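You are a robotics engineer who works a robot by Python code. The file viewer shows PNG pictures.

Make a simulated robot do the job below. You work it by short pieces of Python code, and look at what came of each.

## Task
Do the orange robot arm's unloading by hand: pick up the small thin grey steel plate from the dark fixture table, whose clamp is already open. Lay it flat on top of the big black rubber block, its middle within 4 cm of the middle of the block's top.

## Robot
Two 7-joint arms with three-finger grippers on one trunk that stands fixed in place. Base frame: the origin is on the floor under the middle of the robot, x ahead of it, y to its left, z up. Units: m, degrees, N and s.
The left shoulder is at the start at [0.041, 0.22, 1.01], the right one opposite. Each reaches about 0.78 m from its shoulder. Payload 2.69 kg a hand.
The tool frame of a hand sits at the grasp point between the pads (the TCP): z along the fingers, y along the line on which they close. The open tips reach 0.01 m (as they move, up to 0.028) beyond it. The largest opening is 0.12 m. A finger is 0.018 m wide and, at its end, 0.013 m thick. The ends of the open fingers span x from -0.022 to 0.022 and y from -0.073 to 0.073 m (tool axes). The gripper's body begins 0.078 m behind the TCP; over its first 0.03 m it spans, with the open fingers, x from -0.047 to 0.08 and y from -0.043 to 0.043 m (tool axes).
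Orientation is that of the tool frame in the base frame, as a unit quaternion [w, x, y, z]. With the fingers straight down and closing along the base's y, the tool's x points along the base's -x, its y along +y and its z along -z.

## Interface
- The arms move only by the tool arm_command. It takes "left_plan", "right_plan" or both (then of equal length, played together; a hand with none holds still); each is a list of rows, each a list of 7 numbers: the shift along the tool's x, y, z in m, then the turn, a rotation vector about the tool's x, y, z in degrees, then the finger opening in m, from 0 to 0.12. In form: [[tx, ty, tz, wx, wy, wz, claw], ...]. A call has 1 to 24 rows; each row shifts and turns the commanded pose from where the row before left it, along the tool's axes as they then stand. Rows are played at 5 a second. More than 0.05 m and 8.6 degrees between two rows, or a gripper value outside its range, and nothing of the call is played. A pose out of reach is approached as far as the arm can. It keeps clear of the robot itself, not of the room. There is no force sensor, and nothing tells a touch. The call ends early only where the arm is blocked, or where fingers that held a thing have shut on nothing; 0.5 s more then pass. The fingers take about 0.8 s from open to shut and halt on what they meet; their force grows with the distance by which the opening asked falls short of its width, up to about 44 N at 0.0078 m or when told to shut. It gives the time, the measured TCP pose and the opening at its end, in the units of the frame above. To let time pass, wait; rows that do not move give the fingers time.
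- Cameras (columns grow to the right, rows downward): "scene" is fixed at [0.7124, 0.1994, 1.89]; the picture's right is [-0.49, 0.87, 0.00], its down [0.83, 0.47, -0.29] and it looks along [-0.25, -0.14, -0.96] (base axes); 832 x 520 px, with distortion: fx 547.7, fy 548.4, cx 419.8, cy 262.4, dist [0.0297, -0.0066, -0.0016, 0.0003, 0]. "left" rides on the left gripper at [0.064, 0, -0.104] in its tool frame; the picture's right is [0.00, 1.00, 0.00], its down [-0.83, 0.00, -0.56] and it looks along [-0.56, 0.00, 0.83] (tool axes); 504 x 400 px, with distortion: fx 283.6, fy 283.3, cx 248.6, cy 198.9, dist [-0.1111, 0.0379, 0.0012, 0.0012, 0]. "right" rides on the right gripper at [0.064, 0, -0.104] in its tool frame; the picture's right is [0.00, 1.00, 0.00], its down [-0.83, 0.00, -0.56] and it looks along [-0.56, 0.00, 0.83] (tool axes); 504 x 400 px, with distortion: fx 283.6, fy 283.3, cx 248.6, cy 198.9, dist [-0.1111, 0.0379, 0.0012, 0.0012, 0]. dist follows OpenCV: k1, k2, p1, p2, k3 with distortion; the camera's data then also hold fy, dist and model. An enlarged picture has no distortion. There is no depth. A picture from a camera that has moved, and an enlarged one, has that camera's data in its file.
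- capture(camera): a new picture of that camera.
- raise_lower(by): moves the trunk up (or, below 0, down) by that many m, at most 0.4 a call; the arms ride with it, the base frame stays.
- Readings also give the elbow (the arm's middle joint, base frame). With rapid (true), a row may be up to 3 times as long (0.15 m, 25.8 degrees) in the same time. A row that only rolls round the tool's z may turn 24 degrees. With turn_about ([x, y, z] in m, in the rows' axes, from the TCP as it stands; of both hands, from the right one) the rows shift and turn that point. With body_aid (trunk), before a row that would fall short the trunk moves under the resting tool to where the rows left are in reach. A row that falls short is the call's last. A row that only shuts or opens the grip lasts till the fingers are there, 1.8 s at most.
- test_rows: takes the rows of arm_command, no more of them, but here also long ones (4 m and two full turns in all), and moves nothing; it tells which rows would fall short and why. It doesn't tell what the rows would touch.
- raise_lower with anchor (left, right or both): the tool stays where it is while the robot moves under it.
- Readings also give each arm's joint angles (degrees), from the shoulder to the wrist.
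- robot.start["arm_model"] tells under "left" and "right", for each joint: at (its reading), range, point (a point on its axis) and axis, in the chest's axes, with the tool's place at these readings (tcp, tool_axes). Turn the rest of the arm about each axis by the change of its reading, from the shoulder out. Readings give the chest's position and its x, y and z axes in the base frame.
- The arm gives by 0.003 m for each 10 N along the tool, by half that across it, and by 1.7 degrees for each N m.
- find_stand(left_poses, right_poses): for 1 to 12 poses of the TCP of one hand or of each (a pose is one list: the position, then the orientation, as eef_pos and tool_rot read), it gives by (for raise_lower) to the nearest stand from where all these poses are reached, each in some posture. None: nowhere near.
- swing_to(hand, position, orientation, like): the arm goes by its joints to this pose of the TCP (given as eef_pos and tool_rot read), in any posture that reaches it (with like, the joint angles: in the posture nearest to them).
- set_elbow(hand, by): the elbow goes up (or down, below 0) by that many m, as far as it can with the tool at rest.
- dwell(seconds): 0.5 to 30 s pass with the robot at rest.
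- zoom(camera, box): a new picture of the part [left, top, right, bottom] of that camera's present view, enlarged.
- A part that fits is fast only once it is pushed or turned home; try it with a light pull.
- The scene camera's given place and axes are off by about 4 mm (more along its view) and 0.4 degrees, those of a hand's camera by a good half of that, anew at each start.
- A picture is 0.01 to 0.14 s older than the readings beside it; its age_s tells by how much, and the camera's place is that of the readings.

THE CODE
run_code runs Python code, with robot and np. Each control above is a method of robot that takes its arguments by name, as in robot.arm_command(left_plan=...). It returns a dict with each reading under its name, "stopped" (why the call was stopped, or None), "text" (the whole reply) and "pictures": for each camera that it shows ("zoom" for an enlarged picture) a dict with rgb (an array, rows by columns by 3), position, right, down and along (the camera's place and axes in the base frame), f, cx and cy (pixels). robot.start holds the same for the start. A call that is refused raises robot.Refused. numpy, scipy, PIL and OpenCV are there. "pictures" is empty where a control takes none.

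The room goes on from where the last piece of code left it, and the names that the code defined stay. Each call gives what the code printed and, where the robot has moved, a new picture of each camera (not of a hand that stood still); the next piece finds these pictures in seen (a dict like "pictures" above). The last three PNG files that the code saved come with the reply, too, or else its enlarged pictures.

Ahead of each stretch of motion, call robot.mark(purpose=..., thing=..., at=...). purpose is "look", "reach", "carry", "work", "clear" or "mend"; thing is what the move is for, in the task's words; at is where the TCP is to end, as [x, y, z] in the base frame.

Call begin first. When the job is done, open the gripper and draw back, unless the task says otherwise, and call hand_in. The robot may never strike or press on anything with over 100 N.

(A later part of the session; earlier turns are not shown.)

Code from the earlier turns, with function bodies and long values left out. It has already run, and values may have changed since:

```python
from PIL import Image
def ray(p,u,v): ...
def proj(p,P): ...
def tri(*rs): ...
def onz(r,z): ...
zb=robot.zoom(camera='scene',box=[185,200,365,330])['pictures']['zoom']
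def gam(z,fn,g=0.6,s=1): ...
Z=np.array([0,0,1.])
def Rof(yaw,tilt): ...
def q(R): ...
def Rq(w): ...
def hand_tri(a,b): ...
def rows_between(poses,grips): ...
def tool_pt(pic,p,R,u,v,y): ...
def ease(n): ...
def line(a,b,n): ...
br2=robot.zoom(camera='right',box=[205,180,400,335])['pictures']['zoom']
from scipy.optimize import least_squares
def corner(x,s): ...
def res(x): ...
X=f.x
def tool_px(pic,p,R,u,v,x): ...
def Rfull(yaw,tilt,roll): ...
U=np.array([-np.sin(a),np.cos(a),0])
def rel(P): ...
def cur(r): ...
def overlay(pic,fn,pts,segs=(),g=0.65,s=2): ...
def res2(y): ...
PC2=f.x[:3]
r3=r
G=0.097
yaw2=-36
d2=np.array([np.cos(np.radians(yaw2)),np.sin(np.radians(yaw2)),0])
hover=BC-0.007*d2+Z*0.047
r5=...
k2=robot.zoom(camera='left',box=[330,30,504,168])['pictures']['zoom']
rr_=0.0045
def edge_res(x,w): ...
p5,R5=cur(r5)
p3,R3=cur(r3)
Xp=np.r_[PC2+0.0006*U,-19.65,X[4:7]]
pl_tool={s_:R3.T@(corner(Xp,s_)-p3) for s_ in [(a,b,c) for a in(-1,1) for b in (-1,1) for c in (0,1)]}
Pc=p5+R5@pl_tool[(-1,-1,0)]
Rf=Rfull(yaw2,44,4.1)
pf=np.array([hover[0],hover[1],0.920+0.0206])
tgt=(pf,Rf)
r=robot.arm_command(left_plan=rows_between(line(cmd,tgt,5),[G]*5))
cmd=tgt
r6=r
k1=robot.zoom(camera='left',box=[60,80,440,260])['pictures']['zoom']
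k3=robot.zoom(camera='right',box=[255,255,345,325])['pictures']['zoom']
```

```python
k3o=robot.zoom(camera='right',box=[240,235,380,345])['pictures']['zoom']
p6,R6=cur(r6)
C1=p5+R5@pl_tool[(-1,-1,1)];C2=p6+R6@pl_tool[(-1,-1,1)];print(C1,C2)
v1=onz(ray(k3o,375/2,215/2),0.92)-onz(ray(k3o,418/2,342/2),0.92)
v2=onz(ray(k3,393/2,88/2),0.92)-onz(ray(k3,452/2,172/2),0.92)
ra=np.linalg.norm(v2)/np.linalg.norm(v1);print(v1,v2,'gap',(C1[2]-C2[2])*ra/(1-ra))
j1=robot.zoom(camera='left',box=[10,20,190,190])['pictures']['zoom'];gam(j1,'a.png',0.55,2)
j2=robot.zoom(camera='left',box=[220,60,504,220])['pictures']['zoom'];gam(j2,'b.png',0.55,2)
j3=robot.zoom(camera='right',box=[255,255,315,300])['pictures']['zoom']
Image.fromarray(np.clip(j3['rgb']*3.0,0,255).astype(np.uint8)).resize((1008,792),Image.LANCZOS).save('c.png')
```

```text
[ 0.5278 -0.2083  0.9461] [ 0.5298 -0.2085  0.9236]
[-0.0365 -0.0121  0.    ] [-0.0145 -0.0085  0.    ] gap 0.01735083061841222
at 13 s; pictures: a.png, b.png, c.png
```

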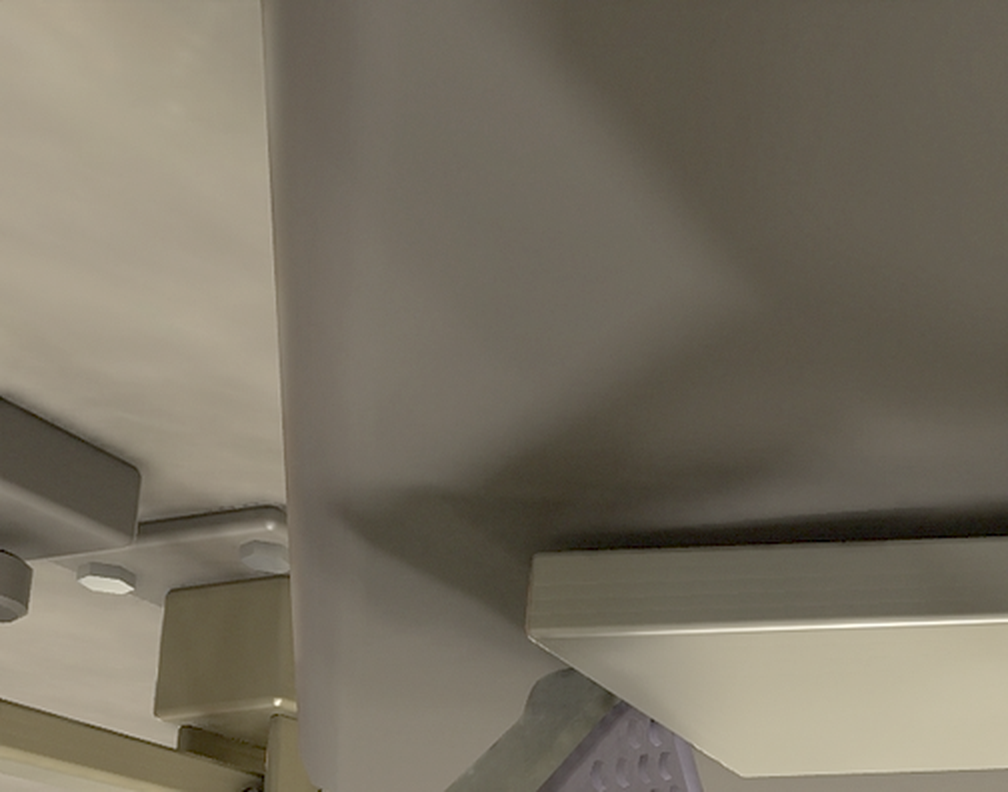

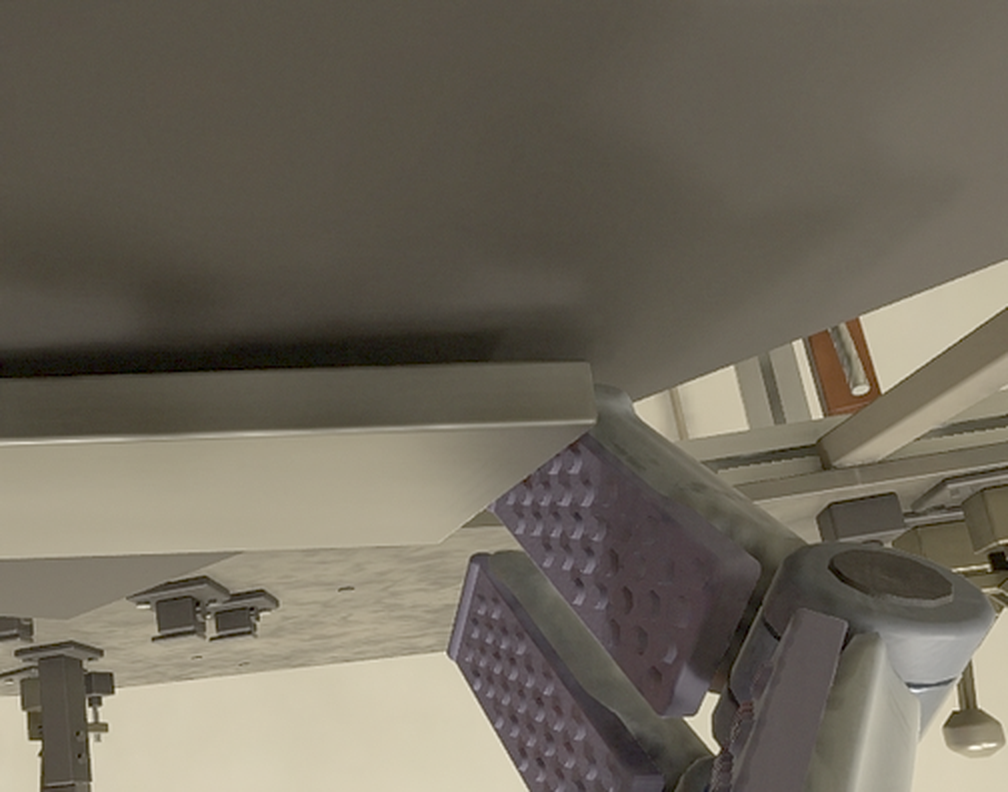

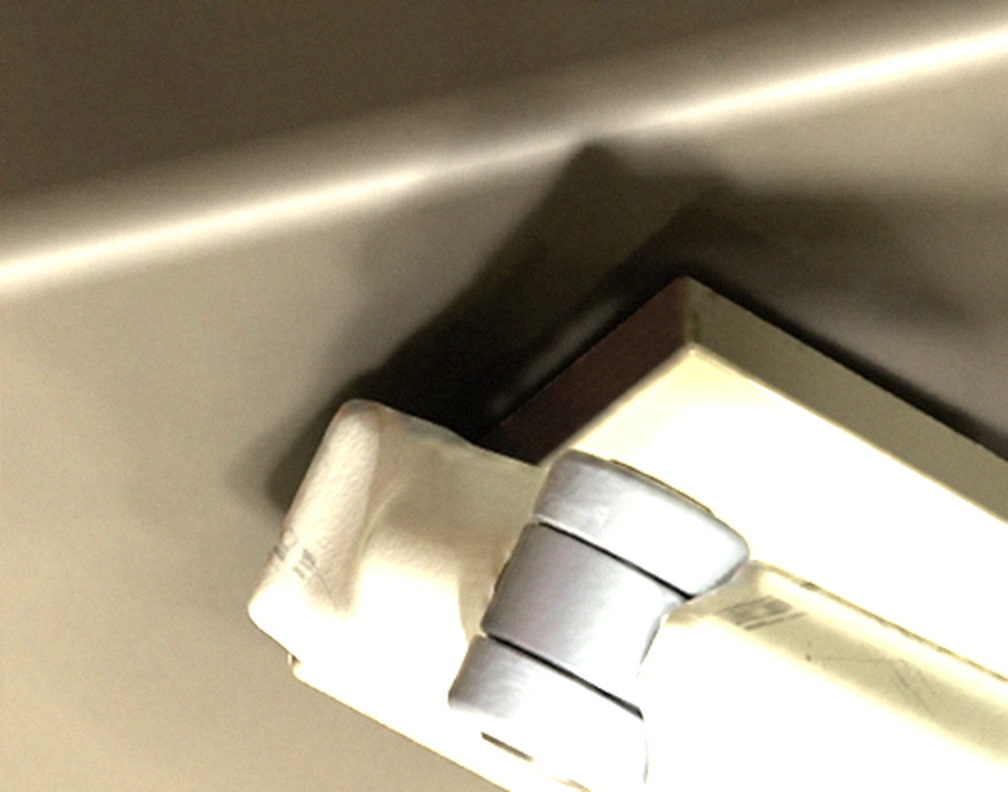

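```python
k1o=dict(j1);k1o.update({k:k2[k] for k in ('position','right','down','along')})
E=[(k1o,(307,10),-1),(k1o,(316,600),-1),(k2,(100,565),1),(k2,(1000,112),1),(j1,(262,10),-1),(j1,(296,700),-1),(j2,(640,400),1),(j2,(1000,262),1),(j2,(100,606),1)]
def er(x):
    cx,ang,zt_,w=x
    a=np.radians(ang);nn=np.array([np.cos(a),np.sin(a),0]);uu=np.array([-np.sin(a),np.cos(a),0]);o=[]
    for pic,uv,sg in E:
        A=np.array([cx,-0.185,zt_-rr_])+sg*nn*(w/2-rr_)
        oo,d=ray(pic,uv[0]/2,uv[1]/2);m=np.cross(uu,d);m/=np.linalg.norm(m);m*=np.sign(m[2])
        o.append((oo-A)@m-rr_)
    return np.array(o)*1000
f=least_squares(er,[0.584,19.5,0.917,0.149]);print(f.x,f.fun)
print('plate bottom',[round((p6+R6@v)[2],4) for k,v in pl_tool.items() if k[2]==1],'fingers',[round((p6+R6@np.array(c))[2],4) for c in [(0.009,-0.055,0.0135),(0.022,0.055,0.0135)]])
```

```text
[ 0.5804 19.2536  0.9204  0.1492] [-0.2843 -0.1032  0.212  -0.1752  0.005   0.3835 -0.0767 -0.2473  0.2778]
plate bottom [np.float64(0.9236), np.float64(0.9229), np.float64(0.9281), np.float64(0.9274)] fingers [np.float64(0.9216), np.float64(0.9207)]
at 13 s; pictures: none, as the robot has not moved
```

```python
back=(cmd[0]-0.10*cmd[1][:,2]+Z*0.02-0.02*d2,cmd[1])
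lp=[[0,0,0,0,0,0,0.12]]+rows_between(line(cmd,back,5),[0.12]*5)
t=robot.test_rows(left_plan=lp)['text'];print(t)
if t.startswith('every'):
    robot.mark(purpose='clear',thing='small thin grey steel plate',at=[float(x) for x in back[0]])
    r=robot.arm_command(left_plan=lp);print(r['text']);cmd=back
    e1=robot.zoom(camera='scene',box=[185,200,365,330])['pictures']['zoom'];gam(e1,'a.png',0.7,1)
    e2=robot.zoom(camera='right',box=[205,180,400,335])['pictures']['zoom'];gam(e2,'b.png',0.6,2)
    e3=robot.zoom(camera='scene',box=[440,370,620,520])['pictures']['zoom'];gam(e3,'c.png',1,1)
```

```text
every row is in reach
time: 15.3
left_eef_pos: [0.5027, -0.1325, 1.0322]
left_tool_rot: [0.369, 0.298, 0.876, -0.083]
left_gripper_width: 0.1199
left_joint angles: [147.8, 2.1, 80.3, 80.9, -87.8, -58.6, 48.0]
left_elbow: [0.2797, 0.1987, 1.1794]
right_eef_pos: [0.3097, -0.271, 1.0696]
right_tool_rot: [0.0, 0.0, 1.0, 0.0]
right_gripper_width: 0.12
right_joint angles: [167.4, 56.0, 77.6, 103.6, -50.4, -115.1, 53.3]
right_elbow: [0.1507, -0.4478, 1.1604]
left joints allow a turn about the tool's z of: [220.0, -130.0]
trunk travel left (down, up): [-0.377, 0.061]
chest position: [0.0229, -0.0004, 1.0177]
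chest axes: [[0.9291, 0.0, -0.3698], [0.0, 1.0, 0.0], [0.3698, 0.0, 0.9291]]
at 15 s; pictures: scene, left, a.png, b.png, c.png
```

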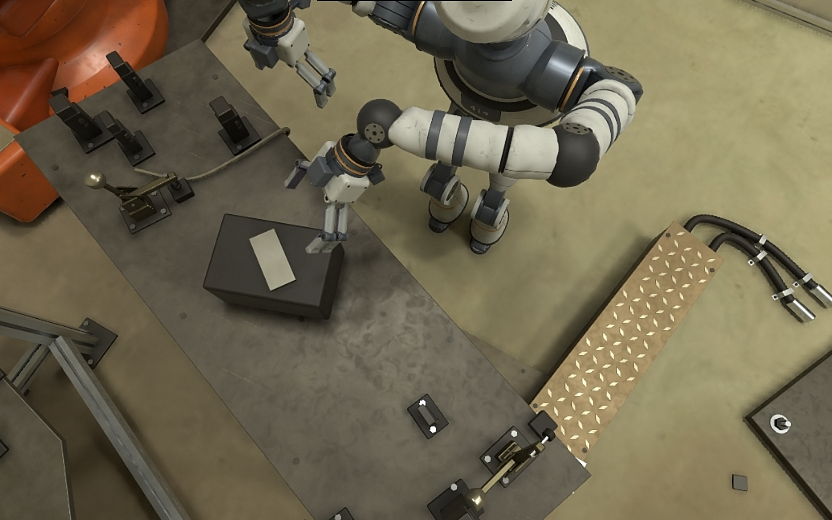

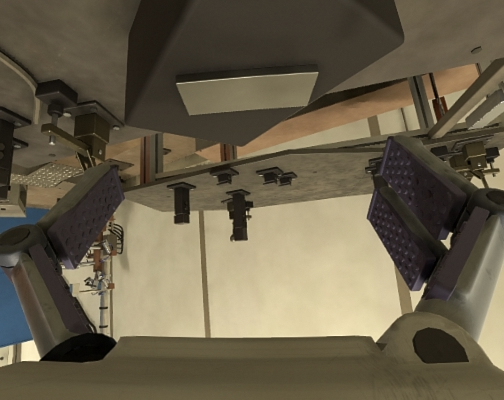

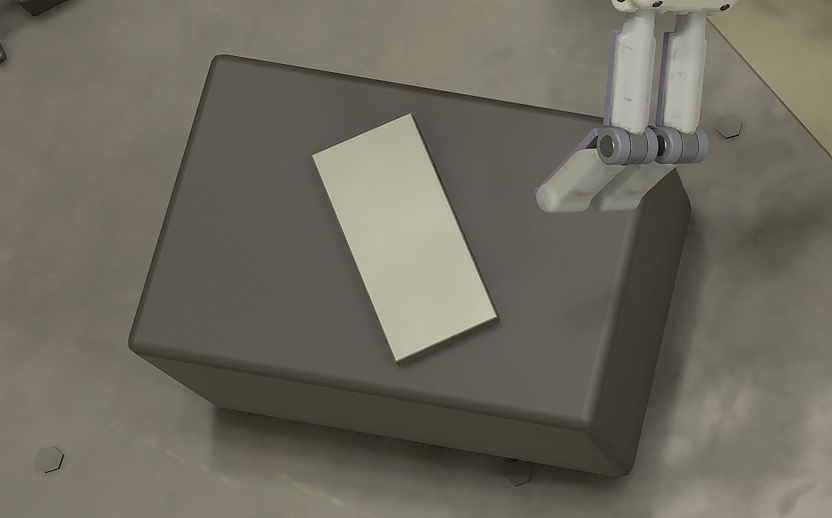

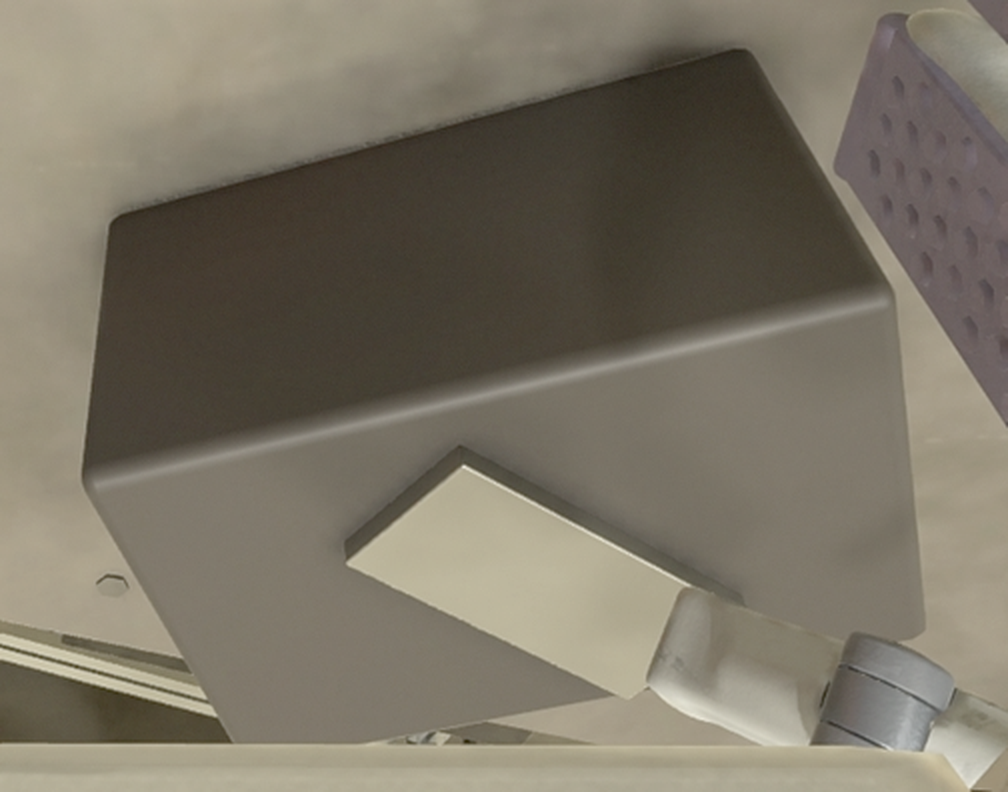

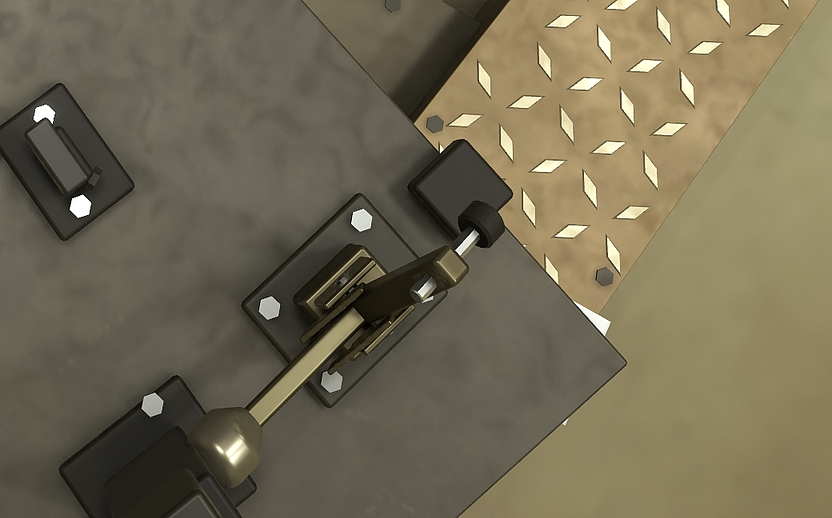

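```python
pc=np.mean([onz(ray(e1,*a),0.9279) for a in [(411,114),(313,155),(396,361),(497,316)]],0)
bc=np.mean([onz(ray(zb,*a),0.919) for a in [(216,56),(657,129),(588,426),(130,346)]],0)
print(pc,bc,np.linalg.norm((pc-bc)[:2]))
```

```text
[ 0.5859 -0.1824  0.9279] [ 0.5866 -0.1882  0.919 ] 0.005899579354720857
at 15 s; pictures: none, as the robot has not moved
```

Request:
hand_in()

```text
Handed in.
```

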